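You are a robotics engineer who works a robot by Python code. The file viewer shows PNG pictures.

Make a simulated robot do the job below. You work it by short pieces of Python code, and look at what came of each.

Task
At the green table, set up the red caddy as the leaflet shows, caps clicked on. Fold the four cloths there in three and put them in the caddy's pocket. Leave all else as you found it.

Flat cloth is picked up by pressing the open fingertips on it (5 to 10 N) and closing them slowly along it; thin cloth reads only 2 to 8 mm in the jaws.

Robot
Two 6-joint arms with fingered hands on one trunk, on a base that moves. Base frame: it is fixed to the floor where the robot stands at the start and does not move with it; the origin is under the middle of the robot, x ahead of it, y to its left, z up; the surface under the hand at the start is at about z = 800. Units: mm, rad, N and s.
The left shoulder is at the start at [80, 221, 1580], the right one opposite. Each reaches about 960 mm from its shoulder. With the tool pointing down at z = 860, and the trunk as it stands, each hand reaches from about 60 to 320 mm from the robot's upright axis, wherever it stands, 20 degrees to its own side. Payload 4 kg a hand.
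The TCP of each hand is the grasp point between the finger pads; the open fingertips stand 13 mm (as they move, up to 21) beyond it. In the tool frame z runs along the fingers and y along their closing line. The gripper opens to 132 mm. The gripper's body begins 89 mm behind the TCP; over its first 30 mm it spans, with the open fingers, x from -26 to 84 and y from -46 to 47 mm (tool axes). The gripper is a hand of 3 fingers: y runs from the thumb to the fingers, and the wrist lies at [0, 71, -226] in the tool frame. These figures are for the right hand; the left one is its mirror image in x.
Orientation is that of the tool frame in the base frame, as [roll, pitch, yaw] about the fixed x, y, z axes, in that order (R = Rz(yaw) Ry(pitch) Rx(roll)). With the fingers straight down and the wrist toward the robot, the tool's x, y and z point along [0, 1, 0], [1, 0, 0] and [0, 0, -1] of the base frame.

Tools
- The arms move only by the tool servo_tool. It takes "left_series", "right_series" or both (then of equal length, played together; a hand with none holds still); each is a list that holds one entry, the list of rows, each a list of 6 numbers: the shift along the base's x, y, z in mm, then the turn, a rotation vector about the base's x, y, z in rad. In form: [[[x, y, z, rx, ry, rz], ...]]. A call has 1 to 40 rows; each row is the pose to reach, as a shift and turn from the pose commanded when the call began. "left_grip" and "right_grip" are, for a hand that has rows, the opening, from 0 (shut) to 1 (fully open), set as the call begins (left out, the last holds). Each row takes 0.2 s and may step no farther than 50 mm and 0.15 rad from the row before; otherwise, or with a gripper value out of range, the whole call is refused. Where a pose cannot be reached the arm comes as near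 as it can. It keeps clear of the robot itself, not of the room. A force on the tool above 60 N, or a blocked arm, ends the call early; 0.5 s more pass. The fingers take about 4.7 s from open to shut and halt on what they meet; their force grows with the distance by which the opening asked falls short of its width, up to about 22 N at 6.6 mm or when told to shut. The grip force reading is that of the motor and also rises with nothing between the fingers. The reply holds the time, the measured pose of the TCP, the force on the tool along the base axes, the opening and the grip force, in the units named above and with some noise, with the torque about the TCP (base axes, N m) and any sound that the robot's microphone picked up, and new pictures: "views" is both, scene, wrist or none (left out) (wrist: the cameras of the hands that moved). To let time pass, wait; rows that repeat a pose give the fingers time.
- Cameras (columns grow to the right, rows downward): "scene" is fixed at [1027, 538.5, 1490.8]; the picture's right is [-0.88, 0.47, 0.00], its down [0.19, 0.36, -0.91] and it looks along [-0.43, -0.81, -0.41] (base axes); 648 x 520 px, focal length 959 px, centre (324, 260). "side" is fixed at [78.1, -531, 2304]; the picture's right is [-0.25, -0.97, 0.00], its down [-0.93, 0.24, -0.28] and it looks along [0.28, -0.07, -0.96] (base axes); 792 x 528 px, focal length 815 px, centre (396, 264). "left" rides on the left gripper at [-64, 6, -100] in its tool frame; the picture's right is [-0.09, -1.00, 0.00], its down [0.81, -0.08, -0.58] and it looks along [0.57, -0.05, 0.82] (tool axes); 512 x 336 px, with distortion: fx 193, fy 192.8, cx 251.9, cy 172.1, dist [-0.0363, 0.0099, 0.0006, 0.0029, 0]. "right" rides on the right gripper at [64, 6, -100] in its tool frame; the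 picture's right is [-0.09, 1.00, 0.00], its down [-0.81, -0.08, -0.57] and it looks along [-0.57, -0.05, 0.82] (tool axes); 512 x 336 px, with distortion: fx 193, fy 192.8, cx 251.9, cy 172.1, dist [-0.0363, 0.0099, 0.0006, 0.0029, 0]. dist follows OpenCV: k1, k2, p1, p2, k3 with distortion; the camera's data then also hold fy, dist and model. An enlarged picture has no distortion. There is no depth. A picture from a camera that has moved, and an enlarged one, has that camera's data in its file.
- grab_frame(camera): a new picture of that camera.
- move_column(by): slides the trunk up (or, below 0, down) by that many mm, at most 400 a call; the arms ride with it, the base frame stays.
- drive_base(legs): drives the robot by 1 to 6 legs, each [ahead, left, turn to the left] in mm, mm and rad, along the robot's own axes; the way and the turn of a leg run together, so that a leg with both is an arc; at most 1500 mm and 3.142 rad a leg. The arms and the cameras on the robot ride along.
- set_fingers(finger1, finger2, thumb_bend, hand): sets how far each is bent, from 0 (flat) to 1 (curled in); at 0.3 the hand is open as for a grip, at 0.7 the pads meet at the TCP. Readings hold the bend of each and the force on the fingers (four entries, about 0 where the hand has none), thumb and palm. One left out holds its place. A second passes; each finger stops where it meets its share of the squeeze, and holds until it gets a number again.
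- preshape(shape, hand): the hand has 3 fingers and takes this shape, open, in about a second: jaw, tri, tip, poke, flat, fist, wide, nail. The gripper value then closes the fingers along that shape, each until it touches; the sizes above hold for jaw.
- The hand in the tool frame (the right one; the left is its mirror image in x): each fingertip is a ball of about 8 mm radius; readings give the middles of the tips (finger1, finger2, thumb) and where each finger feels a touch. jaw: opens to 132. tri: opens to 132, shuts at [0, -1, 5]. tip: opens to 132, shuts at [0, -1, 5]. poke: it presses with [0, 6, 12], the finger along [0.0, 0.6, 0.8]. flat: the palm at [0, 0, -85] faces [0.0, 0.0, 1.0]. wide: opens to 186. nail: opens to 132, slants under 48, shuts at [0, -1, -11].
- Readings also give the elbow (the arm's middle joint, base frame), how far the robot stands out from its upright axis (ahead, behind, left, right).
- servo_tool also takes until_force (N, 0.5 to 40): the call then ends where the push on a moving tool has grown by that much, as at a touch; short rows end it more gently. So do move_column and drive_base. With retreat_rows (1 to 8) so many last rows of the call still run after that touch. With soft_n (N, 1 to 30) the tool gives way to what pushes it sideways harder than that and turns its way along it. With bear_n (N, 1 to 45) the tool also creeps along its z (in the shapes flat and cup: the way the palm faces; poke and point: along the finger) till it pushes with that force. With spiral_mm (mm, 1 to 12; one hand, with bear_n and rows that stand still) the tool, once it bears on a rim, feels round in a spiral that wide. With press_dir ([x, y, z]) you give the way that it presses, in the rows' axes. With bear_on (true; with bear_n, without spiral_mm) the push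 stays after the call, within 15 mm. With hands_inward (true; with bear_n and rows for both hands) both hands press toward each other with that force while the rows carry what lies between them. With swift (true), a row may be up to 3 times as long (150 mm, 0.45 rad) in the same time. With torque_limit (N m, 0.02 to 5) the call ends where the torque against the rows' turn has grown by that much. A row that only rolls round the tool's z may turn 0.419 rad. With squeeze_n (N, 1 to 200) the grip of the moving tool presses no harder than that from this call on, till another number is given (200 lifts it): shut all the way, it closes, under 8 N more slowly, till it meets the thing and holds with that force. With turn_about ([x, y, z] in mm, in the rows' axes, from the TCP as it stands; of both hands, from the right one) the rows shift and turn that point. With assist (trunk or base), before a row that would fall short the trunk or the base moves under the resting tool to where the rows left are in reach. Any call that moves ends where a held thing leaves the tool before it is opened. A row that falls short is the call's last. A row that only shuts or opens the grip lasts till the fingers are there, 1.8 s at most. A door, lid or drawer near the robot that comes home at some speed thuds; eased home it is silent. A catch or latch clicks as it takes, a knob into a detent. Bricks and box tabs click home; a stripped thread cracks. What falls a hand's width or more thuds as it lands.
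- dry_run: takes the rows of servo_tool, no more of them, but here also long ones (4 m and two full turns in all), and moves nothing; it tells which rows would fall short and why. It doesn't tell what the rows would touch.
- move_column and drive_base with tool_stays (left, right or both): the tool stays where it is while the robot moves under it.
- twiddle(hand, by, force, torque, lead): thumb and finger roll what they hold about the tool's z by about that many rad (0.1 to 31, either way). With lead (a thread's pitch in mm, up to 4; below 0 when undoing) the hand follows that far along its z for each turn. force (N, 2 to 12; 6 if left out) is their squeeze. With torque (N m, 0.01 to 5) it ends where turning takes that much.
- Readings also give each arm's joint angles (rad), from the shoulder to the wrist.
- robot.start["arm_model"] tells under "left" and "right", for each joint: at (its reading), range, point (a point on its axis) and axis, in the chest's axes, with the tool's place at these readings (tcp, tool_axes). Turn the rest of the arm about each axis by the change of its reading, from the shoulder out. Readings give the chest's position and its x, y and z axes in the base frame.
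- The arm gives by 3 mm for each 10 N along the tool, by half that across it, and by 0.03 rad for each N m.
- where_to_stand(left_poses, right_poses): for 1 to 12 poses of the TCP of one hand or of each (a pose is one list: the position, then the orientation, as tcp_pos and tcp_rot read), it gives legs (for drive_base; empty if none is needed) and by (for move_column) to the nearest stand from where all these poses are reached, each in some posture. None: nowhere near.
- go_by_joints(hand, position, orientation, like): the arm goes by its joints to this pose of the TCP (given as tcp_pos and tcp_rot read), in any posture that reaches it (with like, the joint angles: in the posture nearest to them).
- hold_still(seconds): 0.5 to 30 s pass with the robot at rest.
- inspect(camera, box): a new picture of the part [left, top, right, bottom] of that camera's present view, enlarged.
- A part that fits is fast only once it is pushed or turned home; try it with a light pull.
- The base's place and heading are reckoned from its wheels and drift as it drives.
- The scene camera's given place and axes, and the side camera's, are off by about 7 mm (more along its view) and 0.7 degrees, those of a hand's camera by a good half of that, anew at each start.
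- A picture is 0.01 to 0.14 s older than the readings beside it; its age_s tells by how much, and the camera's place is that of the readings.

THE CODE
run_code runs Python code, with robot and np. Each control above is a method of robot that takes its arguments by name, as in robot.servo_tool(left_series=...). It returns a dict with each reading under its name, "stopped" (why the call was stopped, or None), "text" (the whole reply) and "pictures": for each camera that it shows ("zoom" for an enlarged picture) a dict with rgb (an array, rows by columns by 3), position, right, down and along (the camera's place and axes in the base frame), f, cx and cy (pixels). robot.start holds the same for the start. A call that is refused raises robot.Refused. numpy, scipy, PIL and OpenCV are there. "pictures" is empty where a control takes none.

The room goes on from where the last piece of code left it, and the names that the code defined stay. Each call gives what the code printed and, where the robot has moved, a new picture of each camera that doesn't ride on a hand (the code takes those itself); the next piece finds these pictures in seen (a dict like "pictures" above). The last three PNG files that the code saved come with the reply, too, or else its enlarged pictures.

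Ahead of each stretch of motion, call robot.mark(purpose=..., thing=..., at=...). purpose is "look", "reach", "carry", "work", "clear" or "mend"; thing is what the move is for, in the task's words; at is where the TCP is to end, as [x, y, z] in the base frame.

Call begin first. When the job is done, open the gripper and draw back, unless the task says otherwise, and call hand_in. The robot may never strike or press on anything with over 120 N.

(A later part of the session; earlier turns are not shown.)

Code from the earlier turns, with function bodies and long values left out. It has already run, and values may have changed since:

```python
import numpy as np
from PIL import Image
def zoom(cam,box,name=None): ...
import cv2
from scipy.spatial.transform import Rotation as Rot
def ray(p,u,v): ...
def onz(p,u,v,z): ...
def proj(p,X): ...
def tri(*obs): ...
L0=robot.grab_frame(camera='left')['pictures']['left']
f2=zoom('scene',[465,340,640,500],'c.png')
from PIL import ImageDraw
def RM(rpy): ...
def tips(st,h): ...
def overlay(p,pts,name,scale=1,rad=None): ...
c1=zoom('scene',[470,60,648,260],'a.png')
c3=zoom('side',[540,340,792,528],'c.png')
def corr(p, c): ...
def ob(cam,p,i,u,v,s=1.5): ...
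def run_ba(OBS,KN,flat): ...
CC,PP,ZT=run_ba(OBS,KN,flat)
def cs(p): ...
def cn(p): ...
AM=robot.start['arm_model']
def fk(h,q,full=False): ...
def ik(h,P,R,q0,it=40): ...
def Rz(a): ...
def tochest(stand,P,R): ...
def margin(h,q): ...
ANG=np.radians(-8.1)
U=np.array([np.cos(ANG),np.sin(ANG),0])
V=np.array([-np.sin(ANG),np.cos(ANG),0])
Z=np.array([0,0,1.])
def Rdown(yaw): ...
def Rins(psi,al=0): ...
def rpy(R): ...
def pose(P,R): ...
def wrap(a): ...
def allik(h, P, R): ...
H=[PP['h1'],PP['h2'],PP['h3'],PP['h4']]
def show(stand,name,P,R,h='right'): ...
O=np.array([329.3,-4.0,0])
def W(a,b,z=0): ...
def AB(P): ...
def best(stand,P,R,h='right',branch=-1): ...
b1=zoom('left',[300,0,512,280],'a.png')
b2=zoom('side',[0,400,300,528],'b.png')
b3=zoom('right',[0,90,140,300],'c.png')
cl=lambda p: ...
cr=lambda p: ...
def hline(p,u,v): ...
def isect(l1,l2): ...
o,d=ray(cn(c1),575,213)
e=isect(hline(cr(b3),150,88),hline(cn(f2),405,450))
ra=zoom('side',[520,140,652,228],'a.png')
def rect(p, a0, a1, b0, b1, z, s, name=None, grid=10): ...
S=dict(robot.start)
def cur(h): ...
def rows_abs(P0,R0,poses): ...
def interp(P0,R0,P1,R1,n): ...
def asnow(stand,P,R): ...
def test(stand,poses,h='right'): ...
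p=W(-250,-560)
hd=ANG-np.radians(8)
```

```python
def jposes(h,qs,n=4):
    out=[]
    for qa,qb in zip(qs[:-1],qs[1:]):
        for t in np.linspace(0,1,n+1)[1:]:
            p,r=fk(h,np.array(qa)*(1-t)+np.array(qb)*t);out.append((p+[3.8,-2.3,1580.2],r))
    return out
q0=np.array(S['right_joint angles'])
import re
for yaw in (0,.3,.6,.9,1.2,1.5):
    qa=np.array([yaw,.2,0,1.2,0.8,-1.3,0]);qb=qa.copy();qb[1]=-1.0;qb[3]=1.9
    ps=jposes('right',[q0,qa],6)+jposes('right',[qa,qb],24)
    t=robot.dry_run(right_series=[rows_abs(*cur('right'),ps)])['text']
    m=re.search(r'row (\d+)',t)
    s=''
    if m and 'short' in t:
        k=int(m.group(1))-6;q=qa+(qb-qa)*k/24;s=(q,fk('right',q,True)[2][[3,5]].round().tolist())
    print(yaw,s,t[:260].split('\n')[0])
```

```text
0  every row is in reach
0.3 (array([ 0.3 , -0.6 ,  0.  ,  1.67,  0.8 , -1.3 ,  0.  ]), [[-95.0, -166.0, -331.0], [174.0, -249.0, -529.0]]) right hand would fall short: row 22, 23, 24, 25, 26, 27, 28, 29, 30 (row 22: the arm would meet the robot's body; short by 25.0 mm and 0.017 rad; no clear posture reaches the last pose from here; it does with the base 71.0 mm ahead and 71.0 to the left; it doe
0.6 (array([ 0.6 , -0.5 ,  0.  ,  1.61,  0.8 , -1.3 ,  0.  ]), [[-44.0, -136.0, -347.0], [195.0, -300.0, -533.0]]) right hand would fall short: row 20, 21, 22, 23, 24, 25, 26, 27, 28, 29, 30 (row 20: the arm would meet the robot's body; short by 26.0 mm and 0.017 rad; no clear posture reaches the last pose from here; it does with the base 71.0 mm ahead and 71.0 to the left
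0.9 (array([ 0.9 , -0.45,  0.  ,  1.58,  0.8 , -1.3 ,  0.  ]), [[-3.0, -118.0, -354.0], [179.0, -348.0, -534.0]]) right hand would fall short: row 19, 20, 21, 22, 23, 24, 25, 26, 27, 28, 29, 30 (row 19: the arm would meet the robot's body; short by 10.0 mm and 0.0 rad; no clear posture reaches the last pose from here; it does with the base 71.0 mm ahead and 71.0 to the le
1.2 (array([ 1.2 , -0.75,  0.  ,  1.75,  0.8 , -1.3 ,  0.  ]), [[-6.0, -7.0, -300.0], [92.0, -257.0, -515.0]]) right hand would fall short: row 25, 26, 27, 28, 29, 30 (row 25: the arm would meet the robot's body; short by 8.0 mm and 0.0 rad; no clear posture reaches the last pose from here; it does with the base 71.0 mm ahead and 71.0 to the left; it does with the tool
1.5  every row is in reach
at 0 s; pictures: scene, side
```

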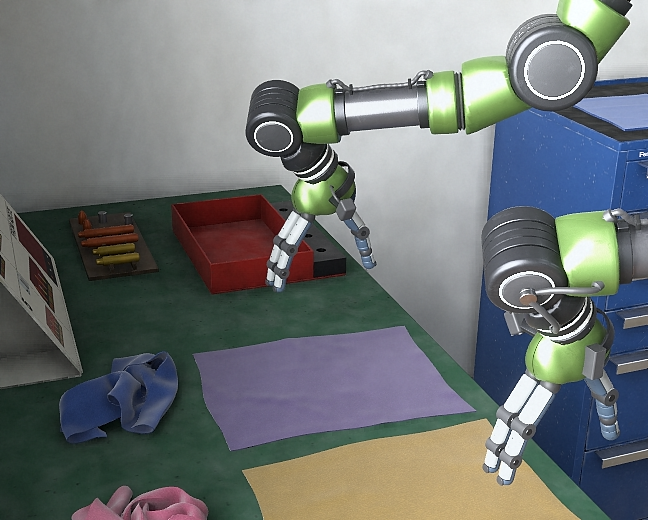

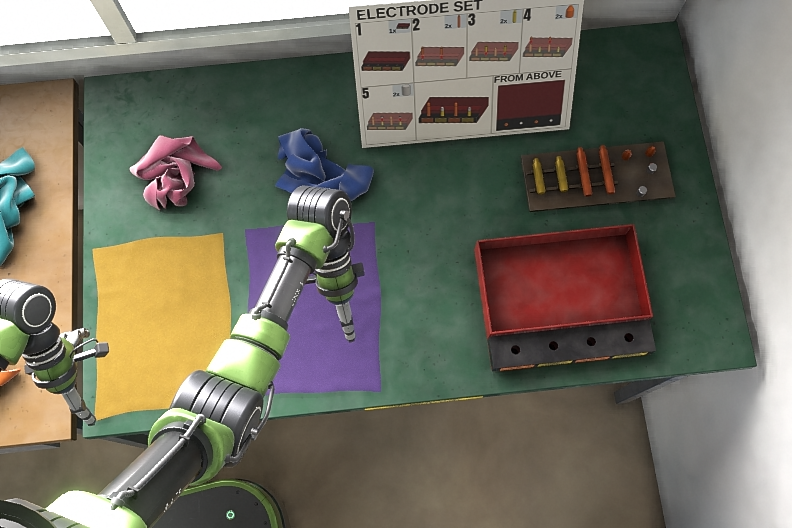

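```python
def fastik(h,P,R):
    s=-1 if h=='right' else 1
    sh=np.array([76.1,-218.5 if h=='right' else 223.2,0.3])
    d=P+R@np.array([0,71,-226.])-sh;D=np.linalg.norm(d);l1,l2=376.9,344.1
    if D>l1+l2-1 or D<200: return None
    yaw=np.arctan2(d[1],d[0]);r=np.hypot(d[0],d[1])
    g=np.arctan2(r,-d[2]);a=np.arccos((l1*l1+D*D-l2*l2)/(2*l1*D));b=np.pi-np.arccos((l1*l1+l2*l2-D*D)/(2*l1*l2))
    e=np.array([np.cos(yaw),np.sin(yaw),0]);el=sh+l1*(e*np.sin(g-a)-Z*np.cos(g-a))
    t=g-a+b+0.108;f=e*np.sin(t)-Z*np.cos(t)
    a7=R@np.array([0,-.64,.768]);q5=np.arccos(np.clip(f@a7,-1,1))
    return dict(yaw=yaw*s,q1=g-a-.103,q3=b+.211,q5=q5,el=el,r=r,D=D)
def score(h,P,R):
    k=fastik(h,P,R)
    if k is None: return -1
    el=k['el'];clear=max(el[0]-10,abs(el[1])-185)
    return min(1.867-abs(k['yaw']),k['q1']+1.15,2.565-k['q3'],(718-k['D'])/80,2.007-k['q5'],clear/150,(k['r']-20)/200)
print(fastik('right',*fk('right',AM['right']['at'])))
res=[]
picks=[(W(421,b,z),Rdown(ANG)) for b in (-897,-1032) for z in (832,870)]
PS=np.radians([-32,-24,-16,-8,0,8,16,24])
for a in range(-280,-170,20):
  for b in range(-760,-440,20):
    for hd in range(-30,21,10):
      p=W(a,b);h_=ANG+np.radians(hd)
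      # clearance to cabinet (corner at a=-540,b=-790), rounded box
      cl_=min(np.linalg.norm(np.maximum(np.abs((Rz(np.radians(hd)).T@np.array([ca-a,cb-b,0]))[:2]-[-15,0])-[195,180],0))-80 for ca,cb in [(-540,-790),(-540,-850),(-540,-900),(-540,-950),(-540,-1000),(-600,-775)])
      if cl_<35: continue
      sp={z:min(score('right',*tochest((p[0],p[1],h_,z),*x)) for x in picks) for z in range(1220,1460,30)}
      for z,s in sp.items():
        if s<0.05: continue
        sc=[];pb=[]
        for k in range(4):
            v=[min(score('right',*tochest((p[0],p[1],h_,z),H[k]+[0,0,dz],Rins(ANG+ps))) for dz in (28,85)) for ps in PS]
            sc.append(max(v));pb.append(int(np.degrees(PS[np.argmax(v)]).round()))
        res.append((round(min(s,*sc),2),a,b,hd,z,round(s,2),np.round(sc,2),pb,int(cl_)))
res.sort(key=lambda x:-x[0])
for r_ in res[:20]: print(r_)
```

```text
{'yaw': np.float64(0.6065710040872582), 'q1': np.float64(0.41894936878868316), 'q3': np.float64(1.0201034592953195), 'q5': np.float64(2.000512430821743), 'el': array([ 230.49, -325.62, -326.42]), 'r': np.float64(522.1697355956682), 'D': np.float64(662.9258340008029)}
(np.float64(0.05), -200, -580, -10, 1340, np.float64(0.12), array([0.14, 0.05, 0.13, 0.2 ]), [-32, -24, -24, -32], 43)
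(np.float64(-0.06), -180, -620, -30, 1220, np.float64(0.06), array([ 0.15,  0.1 ,  0.09, -0.06]), [-32, -32, -32, 0], 68)
(np.float64(-0.07), -180, -640, -30, 1220, np.float64(0.05), array([ 0.17,  0.11,  0.09, -0.07]), [-32, -32, -32, 8], 52)
(np.float64(-0.08), -180, -640, -30, 1250, np.float64(0.11), array([ 0.22,  0.2 ,  0.18, -0.08]), [-24, -32, -32, 8], 52)
(np.float64(-0.08), -180, -580, -20, 1310, np.float64(0.06), array([ 0.24,  0.02, -0.08,  0.05]), [-32, -32, -8, -16], 71)
(np.float64(-0.11), -180, -660, -30, 1250, np.float64(0.1), array([ 0.23,  0.21,  0.18, -0.11]), [24, -32, -32, 8], 38)
(np.float64(-0.11), -180, -600, -20, 1310, np.float64(0.1), array([ 0.2 ,  0.07, -0.11, -0.01]), [-24, -32, 0, -16], 57)
(np.float64(-0.12), -200, -600, -20, 1280, np.float64(0.07), array([ 0.31,  0.15, -0.12,  0.02]), [-32, -32, 8, -8], 43)
(np.float64(-0.12), -180, -660, -30, 1280, np.float64(0.08), array([ 0.3 ,  0.3 ,  0.22, -0.12]), [16, -32, -32, 8], 38)
(np.float64(-0.13), -180, -620, -20, 1340, np.float64(0.11), array([ 0.16,  0.15, -0.13, -0.02]), [-16, -32, 0, -8], 44)
(np.float64(-0.15), -180, -620, -20, 1310, np.float64(0.09), array([ 0.16,  0.15, -0.15, -0.02]), [-16, -32, 0, -8], 44)
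(np.float64(-0.17), -220, -560, 0, 1340, np.float64(0.06), array([-0.13, -0.17,  0.12,  0.2 ]), [-32, -24, -32, -32], 40)
(np.float64(-0.2), -180, -640, -10, 1430, np.float64(0.08), array([-0.02, -0.17, -0.2 ,  0.12]), [-32, -32, -16, -32], 42)
(np.float64(-0.21), -180, -700, -10, 1370, np.float64(0.13), array([ 0.02, -0.03, -0.21, -0.21]), [-32, -32, -32, -24], 42)
(np.float64(-0.21), -180, -700, -10, 1400, np.float64(0.2), array([ 0.02, -0.03, -0.21, -0.18]), [-32, -32, -32, -24], 42)
(np.float64(-0.21), -180, -700, -10, 1430, np.float64(0.27), array([ 0.02, -0.03, -0.21, -0.16]), [-32, -32, -32, -24], 42)
(np.float64(-0.23), -180, -720, -10, 1430, np.float64(0.28), array([ 0.07, -0.01, -0.12, -0.23]), [24, -32, -32, -16], 42)
(np.float64(-0.23), -180, -700, -10, 1340, np.float64(0.07), array([ 0.02, -0.03, -0.21, -0.23]), [-32, -32, -32, -24], 42)
(np.float64(-0.23), -180, -640, -10, 1400, np.float64(0.19), array([-0.02, -0.17, -0.23,  0.11]), [-32, -32, -16, -32], 42)
(np.float64(-0.23), -180, -560, -10, 1370, np.float64(0.06), array([-0.23, -0.22,  0.12,  0.2 ]), [-32, -24, -32, -32], 71)
at 0 s; pictures: none, as the robot has not moved
```

```python
res=[]
PS=np.radians([-24,-16,-8,0,8,16])
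def cabclear(a,b,hd): return min(np.linalg.norm(np.maximum(np.abs((Rz(np.radians(hd)).T@np.array([ca-a,cb-b,0]))[:2]-[-15,0])-[195,180],0))-80 for ca,cb in [(-540,-790),(-540,-850),(-540,-900),(-540,-950),(-540,-1000),(-600,-775)])
for a in range(-280,-150,20):
  for b in range(-660,-440,20):
    for hd in range(-30,11,5):
      p=W(a,b);h_=ANG+np.radians(hd);cl_=cabclear(a,b,hd)
      if cl_<55: continue
      sp={z:min(score('right',*tochest((p[0],p[1],h_,z),*x)) for x in picks) for z in range(1220,1460,20)}
      zp=max(sp,key=sp.get);s=sp[zp]
      if s<0.08: continue
      for z in (1420,1460,1500,1540):
        sc=[];pb=[]
        for k in range(4):
            v=[min(score('right',*tochest((p[0],p[1],h_,z),H[k]+[0,0,dz],Rins(ANG+ps))) for dz in (35,85)) for ps in PS]
            sc.append(max(v));pb.append(int(np.degrees(PS[np.argmax(v)]).round()))
        res.append((float(round(min(s,*sc),2)),a,b,hd,zp,z,float(round(s,2)),np.round(sc,2),pb,int(cl_)))
res.sort(key=lambda x:-x[0])
for r_ in res[:25]: print(r_)
```

```text
(0.1, -160, -620, -30, 1280, 1540, 0.1, array([0.21, 0.12, 0.1 , 0.16]), [-24, -16, 0, -8], 80)
(0.08, -180, -580, -20, 1300, 1540, 0.09, array([0.12, 0.08, 0.15, 0.24]), [-24, 0, -16, -24], 71)
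(0.07, -160, -640, -25, 1340, 1540, 0.16, array([0.1 , 0.08, 0.07, 0.13]), [-8, -24, 0, -16], 56)
(0.06, -160, -640, -30, 1300, 1540, 0.14, array([0.27, 0.13, 0.06, 0.18]), [-16, -24, 8, -8], 66)
(0.04, -180, -580, -15, 1340, 1540, 0.12, array([0.04, 0.1 , 0.21, 0.21]), [0, -16, -24, -24], 62)
(0.04, -160, -580, -25, 1300, 1540, 0.09, array([0.12, 0.04, 0.11, 0.21]), [-24, 0, -8, -24], 96)
(0.03, -160, -600, -25, 1320, 1540, 0.11, array([0.13, 0.03, 0.12, 0.19]), [-24, 8, -8, -16], 82)
(0.02, -180, -600, -20, 1320, 1540, 0.11, array([0.2 , 0.02, 0.12, 0.19]), [-24, 8, -8, -24], 57)
(0.02, -160, -580, -20, 1340, 1540, 0.12, array([0.02, 0.1 , 0.19, 0.21]), [-8, -16, -24, -24], 85)
(0.0, -160, -620, -25, 1320, 1500, 0.12, array([0.15, 0.  , 0.  , 0.09]), [-16, -24, 0, -16], 68)
(0.0, -160, -620, -25, 1320, 1540, 0.12, array([0.15, 0.  , 0.06, 0.19]), [-16, -24, -8, -16], 68)
(-0.0, -160, -600, -25, 1320, 1500, 0.11, array([ 0.13, -0.  ,  0.02,  0.15]), [-24, -24, -8, -16], 82)
(-0.01, -180, -600, -20, 1320, 1460, 0.11, array([ 0.2 , -0.01,  0.01,  0.13]), [-24, -24, -8, -16], 57)
(-0.01, -180, -600, -20, 1320, 1500, 0.11, array([ 0.2 , -0.01,  0.08,  0.16]), [-24, -24, -8, -16], 57)
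(-0.01, -180, -580, -20, 1300, 1500, 0.09, array([ 0.12, -0.01,  0.07,  0.16]), [-24, 0, -8, -24], 71)
(-0.01, -180, -580, -15, 1340, 1500, 0.12, array([-0.01,  0.06,  0.19,  0.19]), [0, -16, -24, -24], 62)
(-0.01, -160, -640, -30, 1300, 1500, 0.14, array([ 0.27,  0.13, -0.01,  0.05]), [-16, -24, 8, -8], 66)
(-0.01, -160, -620, -30, 1280, 1500, 0.1, array([ 0.21,  0.12, -0.01,  0.13]), [-24, -16, 8, -8], 80)
(-0.02, -160, -580, -20, 1340, 1500, 0.12, array([-0.02,  0.06,  0.12,  0.19]), [-8, -16, -24, -24], 85)
(-0.04, -160, -640, -25, 1340, 1500, 0.16, array([ 0.1 ,  0.08, -0.04,  0.06]), [-8, -24, 0, -8], 56)
(-0.04, -160, -620, -30, 1280, 1460, 0.1, array([ 0.21,  0.12, -0.04,  0.03]), [-24, -16, 8, -8], 80)
(-0.05, -180, -600, -20, 1320, 1420, 0.11, array([ 0.2 , -0.01, -0.05,  0.08]), [-24, -24, -8, -16], 57)
(-0.05, -180, -580, -15, 1340, 1460, 0.12, array([-0.05,  0.04,  0.17,  0.17]), [0, -24, -24, -24], 62)
(-0.05, -160, -620, -25, 1320, 1460, 0.12, array([ 0.15,  0.  , -0.05,  0.02]), [-16, -24, 0, -8], 68)
(-0.05, -160, -600, -25, 1320, 1460, 0.11, array([ 0.13, -0.  , -0.05,  0.07]), [-24, -24, 0, -16], 82)
at 0 s; pictures: none, as the robot has not moved
```

```python
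FL=np.diag([-1.,-1,1])
def Rpick(al,mir):
    z=-U*np.sin(al)-Z*np.cos(al);x=U*np.cos(al)-Z*np.sin(al);R=np.array([x,np.cross(z,x),z]).T
    return R@FL if mir else R
res=[]
PS=np.radians([-32,-24,-16,-8,0,8,16,24])
for mir,al in [(1,0),(1,.2)]:
 pk=[(W(421,b,z),Rpick(al,mir)) for b in (-897,-1032) for z in (832,870)]
 for a in range(-280,-150,20):
  for b in range(-600,-340,20):
    for hd in range(-40,11,10):
      p=W(a,b);h_=ANG+np.radians(hd);cl_=cabclear(a,b,hd)
      if cl_<55: continue
      sp={z:min(score('right',*tochest((p[0],p[1],h_,z),*x)) for x in pk) for z in range(1160,1460,30)}
      if max(sp.values())<0.08: continue
      for z in list(sp)+[1480,1540]:
        s=sp.get(z,-1);same=s>0.08
        if not same and z<1480: continue
        if not same: s=max(sp.values())
        sc=[];pb=[]
        for k in range(4):
            v=[min(score('right',*tochest((p[0],p[1],h_,z),H[k]+[0,0,dz],Rins(ANG+ps,al)@FL)) for dz in (35,85)) for ps in PS]
            sc.append(max(v));pb.append(int(np.degrees(PS[np.argmax(v)]).round()))
        res.append((float(round(min(s,*sc),2)),same,al,a,b,hd,max(sp,key=sp.get),z,float(round(s,2)),np.round(sc,2),pb,int(cl_)))
res.sort(key=lambda x:-x[0])
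for r_ in res[:10]: print(r_)
for r_ in [r for r in res if r[1]][:15]: print(r_)
```

```text
(0.35, np.True_, 0, -180, -400, -10, 1280, 1280, 0.36, array([0.35, 0.38, 0.4 , 0.41]), [24, 24, 24, 24], 197)
(0.35, False, 0, -180, -400, -10, 1280, 1480, 0.36, array([0.35, 0.38, 0.4 , 0.43]), [24, 24, 0, -8], 197)
(0.33, np.True_, 0, -180, -420, -10, 1310, 1280, 0.33, array([0.33, 0.37, 0.4 , 0.41]), [24, 24, 24, 24], 179)
(0.33, np.True_, 0, -180, -420, -10, 1310, 1310, 0.37, array([0.33, 0.37, 0.4 , 0.41]), [24, 24, 24, 24], 179)
(0.33, False, 0, -180, -420, -10, 1310, 1480, 0.37, array([0.33, 0.37, 0.39, 0.42]), [24, 24, 0, 0], 179)
(0.33, np.True_, 0, -180, -380, -10, 1250, 1250, 0.33, array([0.36, 0.39, 0.4 , 0.43]), [24, 24, 24, 0], 215)
(0.33, False, 0, -180, -380, -10, 1250, 1480, 0.33, array([0.36, 0.39, 0.41, 0.45]), [24, 24, 0, -8], 215)
(0.32, False, 0, -260, -480, 0, 1280, 1480, 0.32, array([0.32, 0.38, 0.39, 0.4 ]), [24, 24, 8, 0], 67)
(0.32, False, 0, -240, -420, 0, 1250, 1480, 0.32, array([0.34, 0.33, 0.39, 0.4 ]), [0, 0, -8, -16], 130)
(0.32, False, 0, -200, -460, -10, 1310, 1480, 0.36, array([0.32, 0.36, 0.42, 0.43]), [16, 24, 24, 8], 134)
(0.35, np.True_, 0, -180, -400, -10, 1280, 1280, 0.36, array([0.35, 0.38, 0.4 , 0.41]), [24, 24, 24, 24], 197)
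(0.33, np.True_, 0, -180, -420, -10, 1310, 1280, 0.33, array([0.33, 0.37, 0.4 , 0.41]), [24, 24, 24, 24], 179)
(0.33, np.True_, 0, -180, -420, -10, 1310, 1310, 0.37, array([0.33, 0.37, 0.4 , 0.41]), [24, 24, 24, 24], 179)
(0.33, np.True_, 0, -180, -380, -10, 1250, 1250, 0.33, array([0.36, 0.39, 0.4 , 0.43]), [24, 24, 24, 0], 215)
(0.31, np.True_, 0, -180, -440, -10, 1310, 1310, 0.36, array([0.31, 0.36, 0.39, 0.41]), [24, 24, 24, 24], 162)
(0.31, np.True_, 0, -180, -440, -10, 1310, 1340, 0.33, array([0.31, 0.36, 0.39, 0.41]), [24, 24, 24, 24], 162)
(0.31, np.True_, 0, -180, -360, -10, 1220, 1220, 0.31, array([0.33, 0.39, 0.41, 0.43]), [24, 24, 24, 0], 233)
(0.3, np.True_, 0, -200, -560, -20, 1310, 1310, 0.3, array([0.3 , 0.36, 0.42, 0.3 ]), [0, -16, -32, -32], 75)
(0.3, np.True_, 0, -180, -440, -10, 1310, 1280, 0.3, array([0.31, 0.36, 0.39, 0.41]), [24, 24, 24, 24], 162)
(0.3, np.True_, 0, -180, -400, -10, 1280, 1250, 0.3, array([0.34, 0.38, 0.4 , 0.41]), [24, 24, 24, 24], 197)
(0.29, np.True_, 0, -220, -460, -10, 1280, 1280, 0.29, array([0.29, 0.3 , 0.34, 0.44]), [-24, -32, 24, 24], 126)
(0.29, np.True_, 0, -200, -420, -10, 1250, 1280, 0.29, array([0.29, 0.34, 0.41, 0.46]), [-32, 24, 24, 24], 170)
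(0.29, np.True_, 0, -200, -400, -10, 1250, 1250, 0.29, array([0.29, 0.36, 0.43, 0.46]), [24, 24, 24, 24], 189)
(0.29, np.True_, 0, -180, -460, -10, 1340, 1310, 0.33, array([0.29, 0.35, 0.38, 0.4 ]), [24, 24, 24, 24], 145)
(0.29, np.True_, 0, -180, -460, -10, 1340, 1340, 0.39, array([0.29, 0.35, 0.38, 0.4 ]), [24, 24, 24, 24], 145)
at 0 s; pictures: none, as the robot has not moved
```

```python
def Ry_(ang): # tool down, tool y (thumb->fingers) along table angle ang (deg, 0 = away, 90 = left)
    return Rdown(ANG+np.radians(ang)+np.pi/2)
print(Ry_(90)[:,1],V)
capp={'oc1':((439,-1079),(90,105,120,150)),'oc2':((442,-1128),(90,105)),'gc1':((359,-1093),(90,120,150)),'gc2':((404,-1122),(90,120,150))}
res=[]
PS=np.radians([-24,-16,-8,0,8,16])
pk=[(W(421,b,z),Rpick(0,1)) for b in (-897,-1032) for z in (832,870)]
for a in range(-280,-150,20):
  for b in range(-600,-400,20):
    for hd in range(-30,11,5):
      p=W(a,b);h_=ANG+np.radians(hd);cl_=cabclear(a,b,hd)
      if cl_<55: continue
      for z in range(1190,1420,30):
        st_=(p[0],p[1],h_,z)
        s=min(score('right',*tochest(st_,*x)) for x in pk)
        if s<.1: continue
        sc=[];pb=[]
        for k in range(4):
            v=[min(score('right',*tochest(st_,H[k]+[0,0,dz],Rins(ANG+ps)@FL)) for dz in (30,85)) for ps in PS]
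            sc.append(max(v));pb.append(int(np.degrees(PS[np.argmax(v)]).round()))
        if min(sc)<.1: continue
        cp=min(max(score('right',*tochest(st_,W(*ab,822),Ry_(an))) for an in ans) for ab,ans in capp.values())
        pl=[];pa=[]
        for k in range(4):
            ans=list(range(45,271,15));v=[min(score('right',*tochest(st_,H[k]+[0,0,dz+(28 if k%2==0 else 0)],Ry_(an))) for dz in (45,70)) for an in ans]
            pl.append(max(v));pa.append(ans[np.argmax(v)])
        res.append((float(round(min(s,*sc,cp,*pl),2)),a,b,hd,z,float(round(s,2)),np.round(sc,2),pb,float(round(cp,2)),np.round(pl,2),pa,int(cl_)))
res.sort(key=lambda x:-x[0])
for r_ in res[:15]: print(r_)
print()
res.sort(key=lambda x:-min(x[5],*x[6],x[8]))
for r_ in res[:15]: print(r_)
```

```text
[ 0.14  0.99 -0.  ] [0.14 0.99 0.  ]
(0.03, -160, -580, -25, 1340, 0.3, array([0.18, 0.2 , 0.31, 0.15]), [8, -8, -24, -24], 0.04, array([0.03, 0.11, 0.09, 0.22]), [240, 105, 210, 90], 96)
(0.02, -180, -600, -20, 1340, 0.28, array([0.13, 0.13, 0.29, 0.29]), [8, -8, -24, -24], 0.13, array([0.02, 0.08, 0.06, 0.19]), [135, 225, 210, 90], 57)
(0.02, -160, -600, -25, 1340, 0.28, array([0.11, 0.14, 0.3 , 0.29]), [16, -8, -24, -24], 0.12, array([0.02, 0.08, 0.06, 0.19]), [135, 225, 210, 90], 82)
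(0.01, -180, -600, -25, 1310, 0.26, array([0.31, 0.33, 0.4 , 0.38]), [8, -8, -24, -24], 0.05, array([0.01, 0.06, 0.05, 0.17]), [240, 120, 210, 195], 68)
(0.01, -160, -600, -30, 1310, 0.26, array([0.28, 0.33, 0.4 , 0.38]), [8, -8, -24, -24], 0.04, array([0.01, 0.06, 0.05, 0.18]), [240, 225, 210, 195], 96)
(-0.02, -200, -580, -20, 1310, 0.28, array([0.23, 0.27, 0.39, 0.17]), [0, -8, -24, -24], -0.02, array([0.  , 0.08, 0.07, 0.18]), [240, 225, 105, 105], 58)
(-0.03, -200, -560, -15, 1310, 0.26, array([0.12, 0.24, 0.28, 0.15]), [0, -16, -24, 16], 0.1, array([-0.03,  0.05,  0.03,  0.17]), [120, 105, 195, 180], 62)
(-0.03, -180, -540, -20, 1310, 0.28, array([0.16, 0.22, 0.28, 0.14]), [0, -16, -24, 16], 0.01, array([-0.03,  0.05,  0.07,  0.21]), [120, 105, 195, 180], 103)
(-0.03, -160, -580, -25, 1310, 0.24, array([0.18, 0.2 , 0.31, 0.15]), [8, -8, -24, -24], 0.18, array([-0.03,  0.04,  0.02,  0.14]), [240, 225, 105, 90], 96)
(-0.04, -220, -540, -10, 1310, 0.29, array([0.15, 0.22, 0.25, 0.27]), [0, -24, -24, 16], -0.0, array([-0.04,  0.05,  0.07,  0.22]), [120, 105, 195, 180], 56)
(-0.04, -200, -540, -15, 1310, 0.28, array([0.16, 0.22, 0.27, 0.2 ]), [0, -16, -24, 16], 0.01, array([-0.04,  0.05,  0.07,  0.21]), [120, 105, 195, 180], 78)
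(-0.04, -180, -600, -20, 1310, 0.22, array([0.13, 0.12, 0.29, 0.29]), [8, -8, -24, -24], 0.28, array([-0.04,  0.01,  0.01,  0.13]), [135, 225, 210, 195], 57)
(-0.04, -180, -500, -15, 1310, 0.3, array([0.15, 0.19, 0.22, 0.32]), [16, -24, 16, 16], 0.0, array([-0.04,  0.06,  0.09,  0.25]), [225, 90, 90, 90], 123)
(-0.04, -160, -600, -30, 1280, 0.21, array([0.28, 0.29, 0.31, 0.3 ]), [8, -8, -24, -24], 0.17, array([-0.04,  0.01, -0.02,  0.11]), [135, 225, 120, 105], 96)
(-0.04, -160, -600, -25, 1310, 0.22, array([0.11, 0.14, 0.3 , 0.29]), [16, -8, -24, -24], 0.27, array([-0.04,  0.02,  0.01,  0.14]), [135, 225, 210, 195], 82)

(-0.15, -160, -480, -15, 1280, 0.24, array([0.25, 0.32, 0.32, 0.38]), [16, 16, 16, 16], 0.22, array([-0.15, -0.02,  0.03,  0.19]), [105, 90, 90, 90], 150)
(-0.18, -160, -460, -15, 1250, 0.21, array([0.21, 0.29, 0.33, 0.4 ]), [16, 16, 16, 16], 0.21, array([-0.18, -0.04, -0.  ,  0.18]), [105, 90, 105, 105], 167)
(-0.18, -180, -460, -10, 1250, 0.22, array([0.22, 0.3 , 0.37, 0.39]), [16, 16, 16, 8], 0.19, array([-0.18, -0.04,  0.  ,  0.18]), [105, 90, 105, 105], 145)
(-0.19, -160, -480, -15, 1250, 0.19, array([0.2 , 0.27, 0.32, 0.38]), [16, 16, 16, 16], 0.33, array([-0.19, -0.07, -0.03,  0.14]), [105, 195, 165, 150], 150)
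(-0.05, -180, -600, -25, 1280, 0.2, array([0.29, 0.29, 0.31, 0.3 ]), [8, -8, -24, -24], 0.18, array([-0.05,  0.01, -0.02,  0.11]), [135, 120, 120, 105], 68)
(-0.17, -220, -500, -5, 1250, 0.2, array([0.18, 0.25, 0.35, 0.38]), [16, 16, 16, 8], 0.21, array([-0.17, -0.06, -0.02,  0.14]), [210, 195, 105, 105], 80)
(-0.18, -200, -500, -10, 1250, 0.19, array([0.18, 0.24, 0.3 , 0.37]), [16, 16, 16, 16], 0.24, array([-0.18, -0.07, -0.02,  0.14]), [210, 195, 105, 105], 100)
(-0.04, -160, -600, -30, 1280, 0.21, array([0.28, 0.29, 0.31, 0.3 ]), [8, -8, -24, -24], 0.17, array([-0.04,  0.01, -0.02,  0.11]), [135, 225, 120, 105], 96)
(-0.1, -160, -580, -30, 1250, 0.17, array([0.2 , 0.21, 0.21, 0.21]), [0, -16, -24, -24], 0.2, array([-0.1 , -0.04, -0.05,  0.08]), [225, 120, 120, 180], 112)
(-0.11, -200, -580, -20, 1250, 0.17, array([0.21, 0.21, 0.21, 0.17]), [0, -16, -24, -24], 0.22, array([-0.11, -0.04, -0.05,  0.08]), [225, 120, 120, 180], 58)
(-0.11, -180, -580, -25, 1250, 0.17, array([0.21, 0.21, 0.21, 0.21]), [0, -16, -24, -24], 0.21, array([-0.11, -0.04, -0.05,  0.08]), [225, 120, 120, 180], 84)
(-0.15, -180, -480, -10, 1280, 0.25, array([0.17, 0.3 , 0.36, 0.39]), [16, 16, 16, 8], 0.2, array([-0.15, -0.02,  0.03,  0.2 ]), [210, 90, 90, 90], 128)
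(-0.16, -240, -500, 0, 1250, 0.21, array([0.19, 0.25, 0.29, 0.32]), [16, 16, 8, 0], 0.17, array([-0.16, -0.05, -0.01,  0.16]), [210, 195, 105, 105], 62)
(-0.19, -180, -480, -10, 1250, 0.19, array([0.17, 0.27, 0.36, 0.39]), [16, 16, 16, 8], 0.32, array([-0.19, -0.07, -0.03,  0.15]), [210, 195, 165, 150], 128)
(-0.15, -200, -540, -15, 1250, 0.18, array([0.16, 0.2 , 0.19, 0.2 ]), [0, -24, -24, 16], 0.25, array([-0.15, -0.06, -0.05,  0.1 ]), [225, 210, 180, 105], 78)
at 0 s; pictures: none, as the robot has not moved
```

```python
from scipy.ndimage import gaussian_filter1d
CMD={h:cur(h) for h in('left','right')}
LOG=[]
def upd(r):
    global S
    S={k:v for k,v in r.items() if k!='pictures'};LOG.append(S);return r
def brief(h=None):
    out=[f"t={S['t']} stop={S.get('stopped')}"]
    for x in ([h] if h else ['left','right']):
        out.append(f"{x}: ab={AB(S[x+'_tcp_pos'])} F={S[x+'_contact_force']} M={S[x+'_moment']} w={S[x+'_gripper_width']} gf={S[x+'_gripper_force']} ff={S[x+'_finger forces']} tips={S[x+'_fingertips']} q={S[x+'_joint angles']}")
    for k in S:
        if 'sound' in k or 'heard' in k: out.append(f'{k}: {S[k]}')
    for l in S['text'].split('\n'):
        if ':' not in l or l.split(':')[0] not in S: out.append('> '+l)
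    print('\n'.join(out))
def dense(P0,R0,wps,blend=12):
    # polyline through way points, resampled by cost, corners rounded
    Ps=[P0];Rs=[R0]
    for P,R in wps:
        P=np.array(P,float);c=max(np.linalg.norm(P-Ps[-1]),np.linalg.norm(Rot.from_matrix(R@Rs[-1].T).as_rotvec())*330)
        n=max(1,int(np.ceil(c/2)))
        for p,r in interp(Ps[-1],Rs[-1],P,R,n): Ps.append(p);Rs.append(r)
    Ps=np.array(Ps);Q=Rot.from_matrix(np.array(Rs)).as_quat()
    for i in range(1,len(Q)):
        if Q[i]@Q[i-1]<0: Q[i]*=-1
    A=np.c_[Ps,Q]
    if blend and len(wps)>1 and len(A)>4:
        m=min(len(A)-1,int(blend*2));B=np.vstack([2*A[0]-A[m:0:-1],A,2*A[-1]-A[-2:-m-2:-1]])
        A=gaussian_filter1d(B,blend/2,axis=0,mode='nearest')[m:-m]
        A[0]=np.r_[Ps[0],Q[0]];A[-1]=np.r_[Ps[-1],Q[-1]]
    return A
def sample(A,n):
    t=np.linspace(0,1,n+1)[1:]
    if n>=4:
        e=min(.5,2.0/n);tt=np.linspace(0,1,1001);v=np.minimum(1,np.minimum(tt,1-tt)/e+.15);s=np.cumsum(v);s=(s-s[0])/(s[-1]-s[0]);t=np.interp(t,tt,s)
    x=t*(len(A)-1);B=np.array([np.interp(x,np.arange(len(A)),A[:,k]) for k in range(7)]).T
    return [(b[:3],Rot.from_quat(b[3:]).as_matrix()) for b in B]
def okstep(P0,R0,ps,v):
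    for P,R in ps:
        if np.linalg.norm(P-P0)>v or np.linalg.norm(Rot.from_matrix(R@R0.T).as_rotvec())>min(.145,v/300): return False
        P0,R0=P,R
    return True
def plan(v=42,blend=12,n=None,**hands):
    D={h:dense(*CMD[h],w,blend) for h,w in hands.items() if w}
    k=n or 1
    while True:
        ps={h:sample(A,k) for h,A in D.items()}
        if all(okstep(*CMD[h],ps[h],v) for h in ps): return ps
        k+=1
def standnow():
    x,y,hd=S['robot x, y, heading'];return (x+.6*0,y,hd,S['chest position'][2])
def sim(h,ps,stand=None,q=None,verbose=False):
    stand=stand or standnow();q=np.array(S[h+'_joint angles'] if q is None else q,float);worst=(9,0,None);emax=0;jump=0
    for i,(P,R) in enumerate(ps):
        q2,e=ik(h,*tochest(stand,P,R),q);jump=max(jump,np.abs(q2-q).max());q=q2;emax=max(emax,e)
        if verbose: print(i,q,round(e,3),fk(h,q,True)[2][3].round())
        if margin(h,q)<worst[0]: worst=(round(margin(h,q),2),i,q.copy())
    return dict(worst=worst,err=round(emax,3),jump=round(jump,2),q=q)
def dry(ps):
    return robot.dry_run(**{h+'_series':[rows_abs(*CMD[h],p if len(p)<=40 else p[len(p)%2-1+2*(1-len(p)%2)::2])] for h,p in ps.items()})['text']
def run(ps,grip=None,**kw):
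    n=len(next(iter(ps.values())));i=0;r=None
    while i<n:
        j=n if n-i<=40 else i+min(40,(n-i+1)//2)
        args={h+'_series':[rows_abs(*CMD[h],p[i:j])] for h,p in ps.items()}
        if grip and i==0:
            for h,g in grip.items(): args[h+'_grip']=float(g)
        r=upd(robot.servo_tool(**args,**kw))
        for h,p in ps.items():
            CMD[h]=p[j-1] if not r['stopped'] and 'bear_n' not in kw else cur(h)
        if r['stopped']: break
        i=j
    return r
def resync():
    for h in('left','right'): CMD[h]=cur(h)
def mark(purpose,thing,at): robot.mark(purpose=purpose,thing=thing,at=[float(round(x,1)) for x in at])
pS=W(-190,-480);ST=(pS[0],pS[1],ANG-np.radians(10),1280)
print(ST)
# rod cycle check
Rp=Rpick(0,1)
for k,bb,ps_ in [(0,-987,16),(2,-1032,12),(1,-897,16),(3,-942,8)]:
    q=best(ST,W(421,bb,832),Rp)[1];Ri=Rins(ANG+np.radians(ps_))@FL
    A=dense(W(421,bb,832),Rp,[(W(421,bb,885),Rp),(W(250,(bb+AB(H[k])[1])/2,950),Rins(ANG+np.radians(ps_/2),.8)@FL),(H[k]+[0,0,110],Ri),(H[k]+[0,0,30],Ri)])
    print(k,q,sim('right',sample(A,25),ST,q,verbose=(k==0)))
```

```text
(np.float64(73.56291370381442), np.float64(-452.4401216358069), np.float64(-0.31590459461097364), 1280)
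0 [ 0.17  0.68  0.    1.16 -0.65 -1.57 -2.01] 0.0 [ 339. -264. -266.]
1 [ 0.17  0.7   0.    1.2  -0.65 -1.61 -2.04] 0.0 [ 342. -265. -262.]
2 [ 0.17  0.66  0.    1.32 -0.64 -1.65 -2.08] 0.0 [ 334. -264. -271.]
3 [ 0.18  0.57  0.    1.5  -0.6  -1.67 -2.09] 0.0 [ 308. -262. -294.]
4 [ 0.19  0.48  0.    1.67 -0.56 -1.67 -2.1 ] 0.0 [ 281. -259. -313.]
5 [ 0.21  0.4   0.    1.82 -0.51 -1.66 -2.09] 0.0 [ 253. -256. -330.]
6 [ 0.22  0.31  0.    1.95 -0.46 -1.64 -2.08] 0.0 [ 226. -252. -344.]
7 [ 0.24  0.23  0.    2.08 -0.41 -1.6  -2.06] 0.0 [ 197. -248. -355.]
8 [ 0.26  0.15  0.    2.19 -0.36 -1.56 -2.05] 0.0 [ 167. -243. -364.]
9 [ 0.28  0.06  0.    2.29 -0.3  -1.5  -2.03] 0.0 [ 135. -236. -371.]
10 [ 0.31 -0.03  0.    2.37 -0.24 -1.43 -2.01] 0.0 [ 102. -227. -375.]
11 [ 0.35 -0.13  0.    2.45 -0.18 -1.34 -1.99] 0.0 [  67. -215. -376.]
12 [ 0.4  -0.24  0.    2.5  -0.09 -1.22 -1.99] 0.0 [  29. -199. -373.]
13 [ 0.46 -0.35  0.    2.53  0.01 -1.08 -2.  ] 0.0 [  -7. -177. -365.]
14 [ 0.54 -0.47  0.    2.55  0.14 -0.94 -2.06] 0.0 [ -38. -150. -352.]
15 [ 0.63 -0.57  0.    2.56  0.34 -0.81 -2.19] 0.0 [ -61. -118. -336.]
16 [ 0.74 -0.66  0.    2.54  0.61 -0.72 -2.41] 0.0 [ -71.  -83. -319.]
17 [ 0.89 -0.74  0.    2.52  0.94 -0.72 -2.69] 0.0 [ -65.  -45. -303.]
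18 [ 1.06 -0.79  0.    2.48  1.23 -0.82 -2.95] 0.0 [ -41.   -9. -290.]
19 [ 1.27 -0.83  0.    2.43  1.43 -1.01 -3.  ] 0.114 [   3.   20. -282.]
20 [ 1.49 -0.84  0.    2.37  1.55 -1.24 -3.  ] 0.194 [  57.   34. -279.]
21 [ 1.6  -0.83  0.    2.3   1.59 -1.35 -3.  ] 0.25 [  84.   31. -282.]
22 [ 1.61 -0.8   0.    2.21  1.6  -1.36 -3.  ] 0.321 [  86.   24. -288.]
23 [ 1.61 -0.78  0.    2.12  1.61 -1.37 -3.  ] 0.382 [  86.   16. -294.]
24 [ 1.61 -0.76  0.    2.08  1.62 -1.37 -3.  ] 0.41 [  87.   13. -297.]
0 [ 0.17  0.68  0.    1.13 -0.65 -1.54 -1.99] {'worst': (np.float64(0.0), 19, array([ 1.27, -0.83,  0.  ,  2.43,  1.43, -1.01, -3.  ])), 'err': np.float64(0.41), 'jump': np.float64(0.33), 'q': array([ 1.61, -0.76,  0.  ,  2.08,  1.62, -1.37, -3.  ])}
2 [ 0.24  0.73  0.    1.03 -0.63 -1.47 -2.01] {'worst': (np.float64(0.0), 21, array([ 1.47, -0.48,  0.  ,  2.15,  1.52, -1.16, -3.  ])), 'err': np.float64(0.228), 'jump': np.float64(0.2), 'q': array([ 1.47, -0.45,  0.  ,  1.95,  1.6 , -1.16, -3.  ])}
1 [ 0.02  0.6   0.    1.27 -0.68 -1.68 -1.91] {'worst': (np.float64(0.0), 20, array([ 1.45, -0.64,  0.  ,  2.31,  1.5 , -1.2 , -3.  ])), 'err': np.float64(0.294), 'jump': np.float64(0.27), 'q': array([ 1.51, -0.59,  0.  ,  2.03,  1.61, -1.27, -3.  ])}
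3 [ 0.1   0.63  0.    1.21 -0.67 -1.61 -1.95] {'worst': (np.float64(0.0), 22, array([ 1.45, -0.33,  0.  ,  1.97,  1.53, -1.06, -3.  ])), 'err': np.float64(0.18), 'jump': np.float64(0.19), 'q': array([ 1.45, -0.31,  0.  ,  1.86,  1.58, -1.06, -3.  ])}
at 0 s; pictures: none, as the robot has not moved
```

```python
def elclear(h,q):
    el=fk(h,q,True)[2][3];return max(el[0]-10,abs(el[1])-185)
def simfull(h,ps,stand,q):
    m=9;ec=999;em=0;jm=0
    for P,R in ps:
        q2,e=ik(h,*tochest(stand,P,R),q,15);jm=max(jm,np.abs(q2-q).max());q=q2;em=max(em,e);m=min(m,margin(h,q));ec=min(ec,elclear(h,q))
    return round(float(m),2),int(ec),round(float(em),3),round(float(jm),2),q
def cyc(ST,k,bb,ps_):
    b_=best(ST,W(421,bb,832),Rp)
    if b_ is None: return None
    Ri=Rins(ANG+np.radians(ps_))@FL
    A=dense(W(421,bb,832),Rp,[(W(421,bb,880),Rp),(W(250,(bb+AB(H[k])[1])/2,925),Rins(ANG+np.radians(ps_/2),.75)@FL),(H[k]+[0,0,90],Ri),(H[k]+[0,0,30],Ri)])
    return simfull('right',sample(A,22),ST,b_[1])
for a,b,hd,z in [(-190,-590,-22,1290),(-200,-570,-22,1290),(-200,-590,-28,1280),(-220,-550,-20,1290),(-190,-600,-25,1320)]:
    p=W(a,b);ST=(p[0],p[1],ANG+np.radians(hd),z);print(a,b,hd,z,'cab',round(cabclear(a,b,hd)),'cap',[round(float(max(score('right',*tochest((*ST[:3],1240),W(*ab,822),Ry_(an))) for an in ans)),2) for ab,ans in capp.values()])
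    for k,bb,pl in [(0,-987,(-10,0,10)),(2,-1032,(-30,-20)),(1,-897,(-20,-10,0)),(3,-942,(-36,-28))]:
        for ps_ in pl: print('  h',k+1,ps_,cyc(ST,k,bb,ps_))
```

```text
-190 -590 -22 1290 cab 62 cap [0.83, 0.32, 0.69, 0.8]
  h 1 -10 (0.0, 56, 0.026, 0.21, array([-1.54, -0.61,  0.  ,  2.  , -1.48, -2.01,  0.2 ]))
  h 1 0 (0.13, 55, 0.0, 0.24, array([-1.53, -0.72,  0.  ,  2.05, -1.5 , -1.84,  0.25]))
  h 1 10 (0.12, 50, 0.0, 0.3, array([-1.4 , -0.82,  0.  ,  2.07, -1.58, -1.55,  0.32]))
  h 3 -30 (0.2, 41, 0.0, 0.2, array([-0.89, -0.67,  0.  ,  2.03, -1.54, -1.72,  0.21]))
  h 3 -20 (0.17, 40, 0.0, 0.24, array([-0.73, -0.76,  0.  ,  2.06, -1.62, -1.4 ,  0.28]))
  h 2 -20 (0.08, 52, 0.0, 0.19, array([-1.27, -0.66,  0.  ,  2.03, -1.49, -1.93,  0.22]))
  h 2 -10 (0.15, 56, 0.0, 0.21, array([-1.22, -0.76,  0.  ,  2.06, -1.53, -1.7 ,  0.27]))
  h 2 0 (0.13, 56, 0.0, 0.26, array([-0.94, -0.86,  0.  ,  2.08, -1.68, -1.27,  0.36]))
  h 4 -36 (0.23, 47, 0.0, 0.18, array([-0.43, -0.66,  0.  ,  2.02, -1.61, -1.37,  0.2 ]))
  h 4 -28 (0.2, 41, 0.0, 0.21, array([-0.23, -0.72,  0.  ,  2.05, -1.71, -1.05,  0.28]))
-200 -570 -22 1290 cab 73 cap [0.71, 0.12, 0.72, 0.85]
  h 1 -10 (0.11, 49, 0.0, 0.22, array([-1.41, -0.64,  0.  ,  2.02, -1.5 , -1.89,  0.21]))
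  h 1 0 (0.15, 49, 0.0, 0.26, array([-1.35, -0.75,  0.  ,  2.06, -1.54, -1.66,  0.27]))
  h 1 10 (0.13, 48, 0.0, 0.34, array([-1.07, -0.84,  0.  ,  2.08, -1.69, -1.23,  0.35]))
  h 3 -30 (0.22, 46, 0.0, 0.21, array([-0.71, -0.66,  0.  ,  2.03, -1.57, -1.54,  0.21]))
  h 3 -20 (0.19, 43, 0.0, 0.25, array([-0.49, -0.75,  0.  ,  2.06, -1.68, -1.17,  0.29]))
  h 2 -20 (0.2, 46, 0.0, 0.19, array([-1.1 , -0.68,  0.  ,  2.03, -1.53, -1.76,  0.22]))
  h 2 -10 (0.16, 49, 0.0, 0.23, array([-0.96, -0.78,  0.  ,  2.06, -1.6 , -1.45,  0.28]))
  h 2 0 (0.14, 50, 0.0, 0.3, array([-0.51, -0.85,  0.  ,  2.08, -1.87, -0.87,  0.45]))
  h 4 -36 (0.25, 44, 0.0, 0.19, array([-0.28, -0.63,  0.  ,  2.01, -1.64, -1.23,  0.2 ]))
  h 4 -28 (0.22, 43, 0.0, 0.23, array([-0.08, -0.68,  0.  ,  2.03, -1.74, -0.9 ,  0.28]))
-200 -590 -28 1280 cab 76 cap [0.51, -1.0, 0.75, 0.7]
  h 1 -10 (0.18, 61, 0.0, 0.23, array([-1.44, -0.58,  0.  ,  2.02, -1.53, -1.83,  0.13]))
  h 1 0 (0.17, 54, 0.0, 0.23, array([-1.37, -0.68,  0.  ,  2.06, -1.57, -1.58,  0.19]))
  h 1 10 (0.14, 48, 0.0, 0.29, array([-1.15, -0.77,  0.  ,  2.09, -1.67, -1.2 ,  0.27]))
  h 3 -30 (0.25, 44, 0.0, 0.24, array([-0.87, -0.59,  0.  ,  2.03, -1.56, -1.6 ,  0.14]))
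  h 3 -20 (0.21, 45, 0.0, 0.24, array([-0.72, -0.69,  0.  ,  2.07, -1.63, -1.28,  0.2 ]))
  h 2 -20 (0.22, 55, 0.0, 0.21, array([-1.19, -0.6 ,  0.  ,  2.03, -1.54, -1.74,  0.14]))
  h 2 -10 (0.19, 62, 0.0, 0.22, array([-1.08, -0.71,  0.  ,  2.07, -1.59, -1.46,  0.2 ]))
  h 2 0 (0.16, 54, 0.0, 0.26, array([-0.79, -0.79,  0.  ,  2.1 , -1.73, -1.02,  0.3 ]))
  h 4 -36 (0.26, 51, 0.0, 0.21, array([-0.51, -0.57,  0.  ,  2.02, -1.6 , -1.35,  0.13]))
  h 4 -28 (0.24, 43, 0.0, 0.21, array([-0.36, -0.64,  0.  ,  2.05, -1.66, -1.06,  0.18]))
-220 -550 -20 1290 cab 75 cap [0.48, -1.0, 0.77, 0.64]
  h 1 -10 (0.19, 42, 0.0, 0.23, array([-1.21, -0.67,  0.  ,  2.03, -1.53, -1.73,  0.21]))
  h 1 0 (0.16, 42, 0.0, 0.28, array([-1.06, -0.77,  0.  ,  2.06, -1.61, -1.42,  0.28]))
  h 1 10 (0.15, 40, 0.0, 0.4, array([-0.63, -0.84,  0.  ,  2.08, -1.87, -0.85,  0.44]))
  h 3 -30 (0.25, 38, 0.0, 0.24, array([-0.5 , -0.65,  0.  ,  2.02, -1.61, -1.38,  0.2 ]))
  h 3 -20 (0.22, 36, 0.0, 0.27, array([-0.25, -0.72,  0.  ,  2.05, -1.74, -0.97,  0.29]))
  h 2 -20 (0.21, 51, 0.0, 0.21, array([-0.87, -0.68,  0.  ,  2.04, -1.57, -1.57,  0.22]))
  h 2 -10 (0.18, 42, 0.0, 0.24, array([-0.65, -0.77,  0.  ,  2.06, -1.68, -1.19,  0.3 ]))
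  h 2 0 (0.16, 42, 0.0, 0.38, array([-0.15, -0.82,  0.  ,  2.07, -2.08, -0.58,  0.59]))
  h 4 -36 (0.28, 38, 0.0, 0.2, array([-0.12, -0.59,  0.  ,  2.  , -1.65, -1.11,  0.18]))
  h 4 -28 (0.26, 20, 0.0, 0.24, array([ 0.07, -0.63,  0.  ,  2.01, -1.76, -0.79,  0.27]))
-190 -600 -25 1320 cab 63 cap [0.81, 0.22, 0.7, 0.82]
  h 1 -10 (0.03, 59, 0.0, 0.22, array([-1.55, -0.55,  0.  ,  1.88, -1.47, -1.97,  0.26]))
  h 1 0 (0.23, 54, 0.0, 0.23, array([-1.52, -0.65,  0.  ,  1.93, -1.51, -1.78,  0.3 ]))
  h 1 10 (0.22, 48, 0.0, 0.27, array([-1.39, -0.75,  0.  ,  1.96, -1.6 , -1.48,  0.36]))
  h 3 -30 (0.27, 43, 0.0, 0.22, array([-0.95, -0.6 ,  0.  ,  1.91, -1.52, -1.73,  0.26]))
  h 3 -20 (0.27, 44, 0.0, 0.23, array([-0.83, -0.69,  0.  ,  1.95, -1.61, -1.45,  0.32]))
  h 2 -20 (0.1, 54, 0.0, 0.2, array([-1.3 , -0.59,  0.  ,  1.91, -1.48, -1.9 ,  0.27]))
  h 2 -10 (0.25, 59, 0.0, 0.21, array([-1.24, -0.69,  0.  ,  1.95, -1.53, -1.67,  0.32]))
  h 2 0 (0.23, 54, 0.0, 0.25, array([-1.01, -0.78,  0.  ,  1.97, -1.68, -1.29,  0.4 ]))
  h 4 -36 (0.29, 47, 0.0, 0.2, array([-0.54, -0.6 ,  0.  ,  1.91, -1.6 , -1.44,  0.26]))
  h 4 -28 (0.3, 44, 0.0, 0.2, array([-0.38, -0.66,  0.  ,  1.93, -1.71, -1.15,  0.33]))
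at 0 s; pictures: none, as the robot has not moved
```

```python
print('fence',onz(cl(L0),415,292,0),onz(cl(L0),490,247,0))
pS=W(-190,-590);ST=(pS[0],pS[1],ANG-np.radians(22),1300)
def fromchest(stand,p,r):
    x,y,hd,z=stand;Q=Rz(hd);return Q@(p+[3.8,-2.3,0])+[x,y,z],Q@r
for q in ([1.2,.35,0,1.6,.41,-1.7,.66],[1.25,.3,0,1.7,.41,-1.6,.66],[1.25,.25,0,1.6,.6,-1.6,1.2]):
    p,r=fk('left',q);P,R=fromchest(ST,p,r);print(p,AB(P),R[:,2],R[:,1])
st0=standnow()
hov=(W(421,-987,885),Rp)
Pr,Rr=fromchest(st0,*tochest(ST,*hov));print(Pr)
qpark=np.array([1.25,.25,0,1.6,.6,-1.6,1.2])
Pl,Rl=fromchest(st0,*fk('left',qpark))
P0,R0_=CMD['right'];Pl0,Rl0=CMD['left']
ps=plan(right=[(P0+[70,60,20],Rz(.6)@R0_),(Pr,Rr)],left=[(Pl0+[20,130,30],Rz(.9)@Rl0),(np.array([400,350,1080.]),Rz(1.7)@Rl0),(Pl,Rl)],blend=50)
print(len(ps['left']),sim('right',ps['right']),sim('left',ps['left']));print(dry(ps))
```

```text
fence [-1760.89  2171.36     0.  ] [-1918.7   1234.91     0.  ]
[ 338.46  786.99 -445.12] [421.29   9.33 854.88] [ 0.54  0.47 -0.7 ] [-0.01  0.83  0.55]
[ 309.62  805.53 -416.24] [401.49  37.34 883.76] [ 0.57  0.57 -0.59] [-0.15  0.78  0.61]
[ 304.23  734.23 -508.94] [369.79 -26.76 791.06] [ 0.32  0.35 -0.88] [-0.44  0.88  0.19]
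[ 714.91 -137.28 1165.2 ]
26 {'worst': (np.float64(0.02), 0, array([ 0.6 ,  0.43,  0.  ,  0.99, -0.43, -1.99, -0.69])), 'err': np.float64(0.0), 'jump': np.float64(0.05), 'q': array([-0.24,  0.76,  0.  ,  1.08, -0.69, -1.69, -1.86])} {'worst': (np.float64(0.0), 11, array([ 0.18, -0.06,  0.  ,  1.85,  0.7 , -2.01,  1.38])), 'err': np.float64(0.171), 'jump': np.float64(0.11), 'q': array([ 1.25,  0.25,  0.  ,  1.6 ,  0.6 , -1.6 ,  1.2 ])}
left hand would fall short: row 12, 13, 14, 15, 16, 17, 18, 19, 20 (row 12: joint 5 at its end (1 is at the shoulder); short by 9.0 mm and 0.017 rad; another posture of the arm reaches the last pose; with assist the robot looks for a place from which the rows are in reach)
left fingertips at the last pose, as now bent (base frame): [[251.0, 784.0, 1087.0], [238.0, 768.0, 1077.0], [367.0, 696.0, 1054.0]]
right fingertips at the last pose, as now bent (base frame): [[675.0, -72.0, 1161.0], [697.0, -63.0, 1161.0], [742.0, -206.0, 1162.0]]
at 0 s; pictures: scene, side
```

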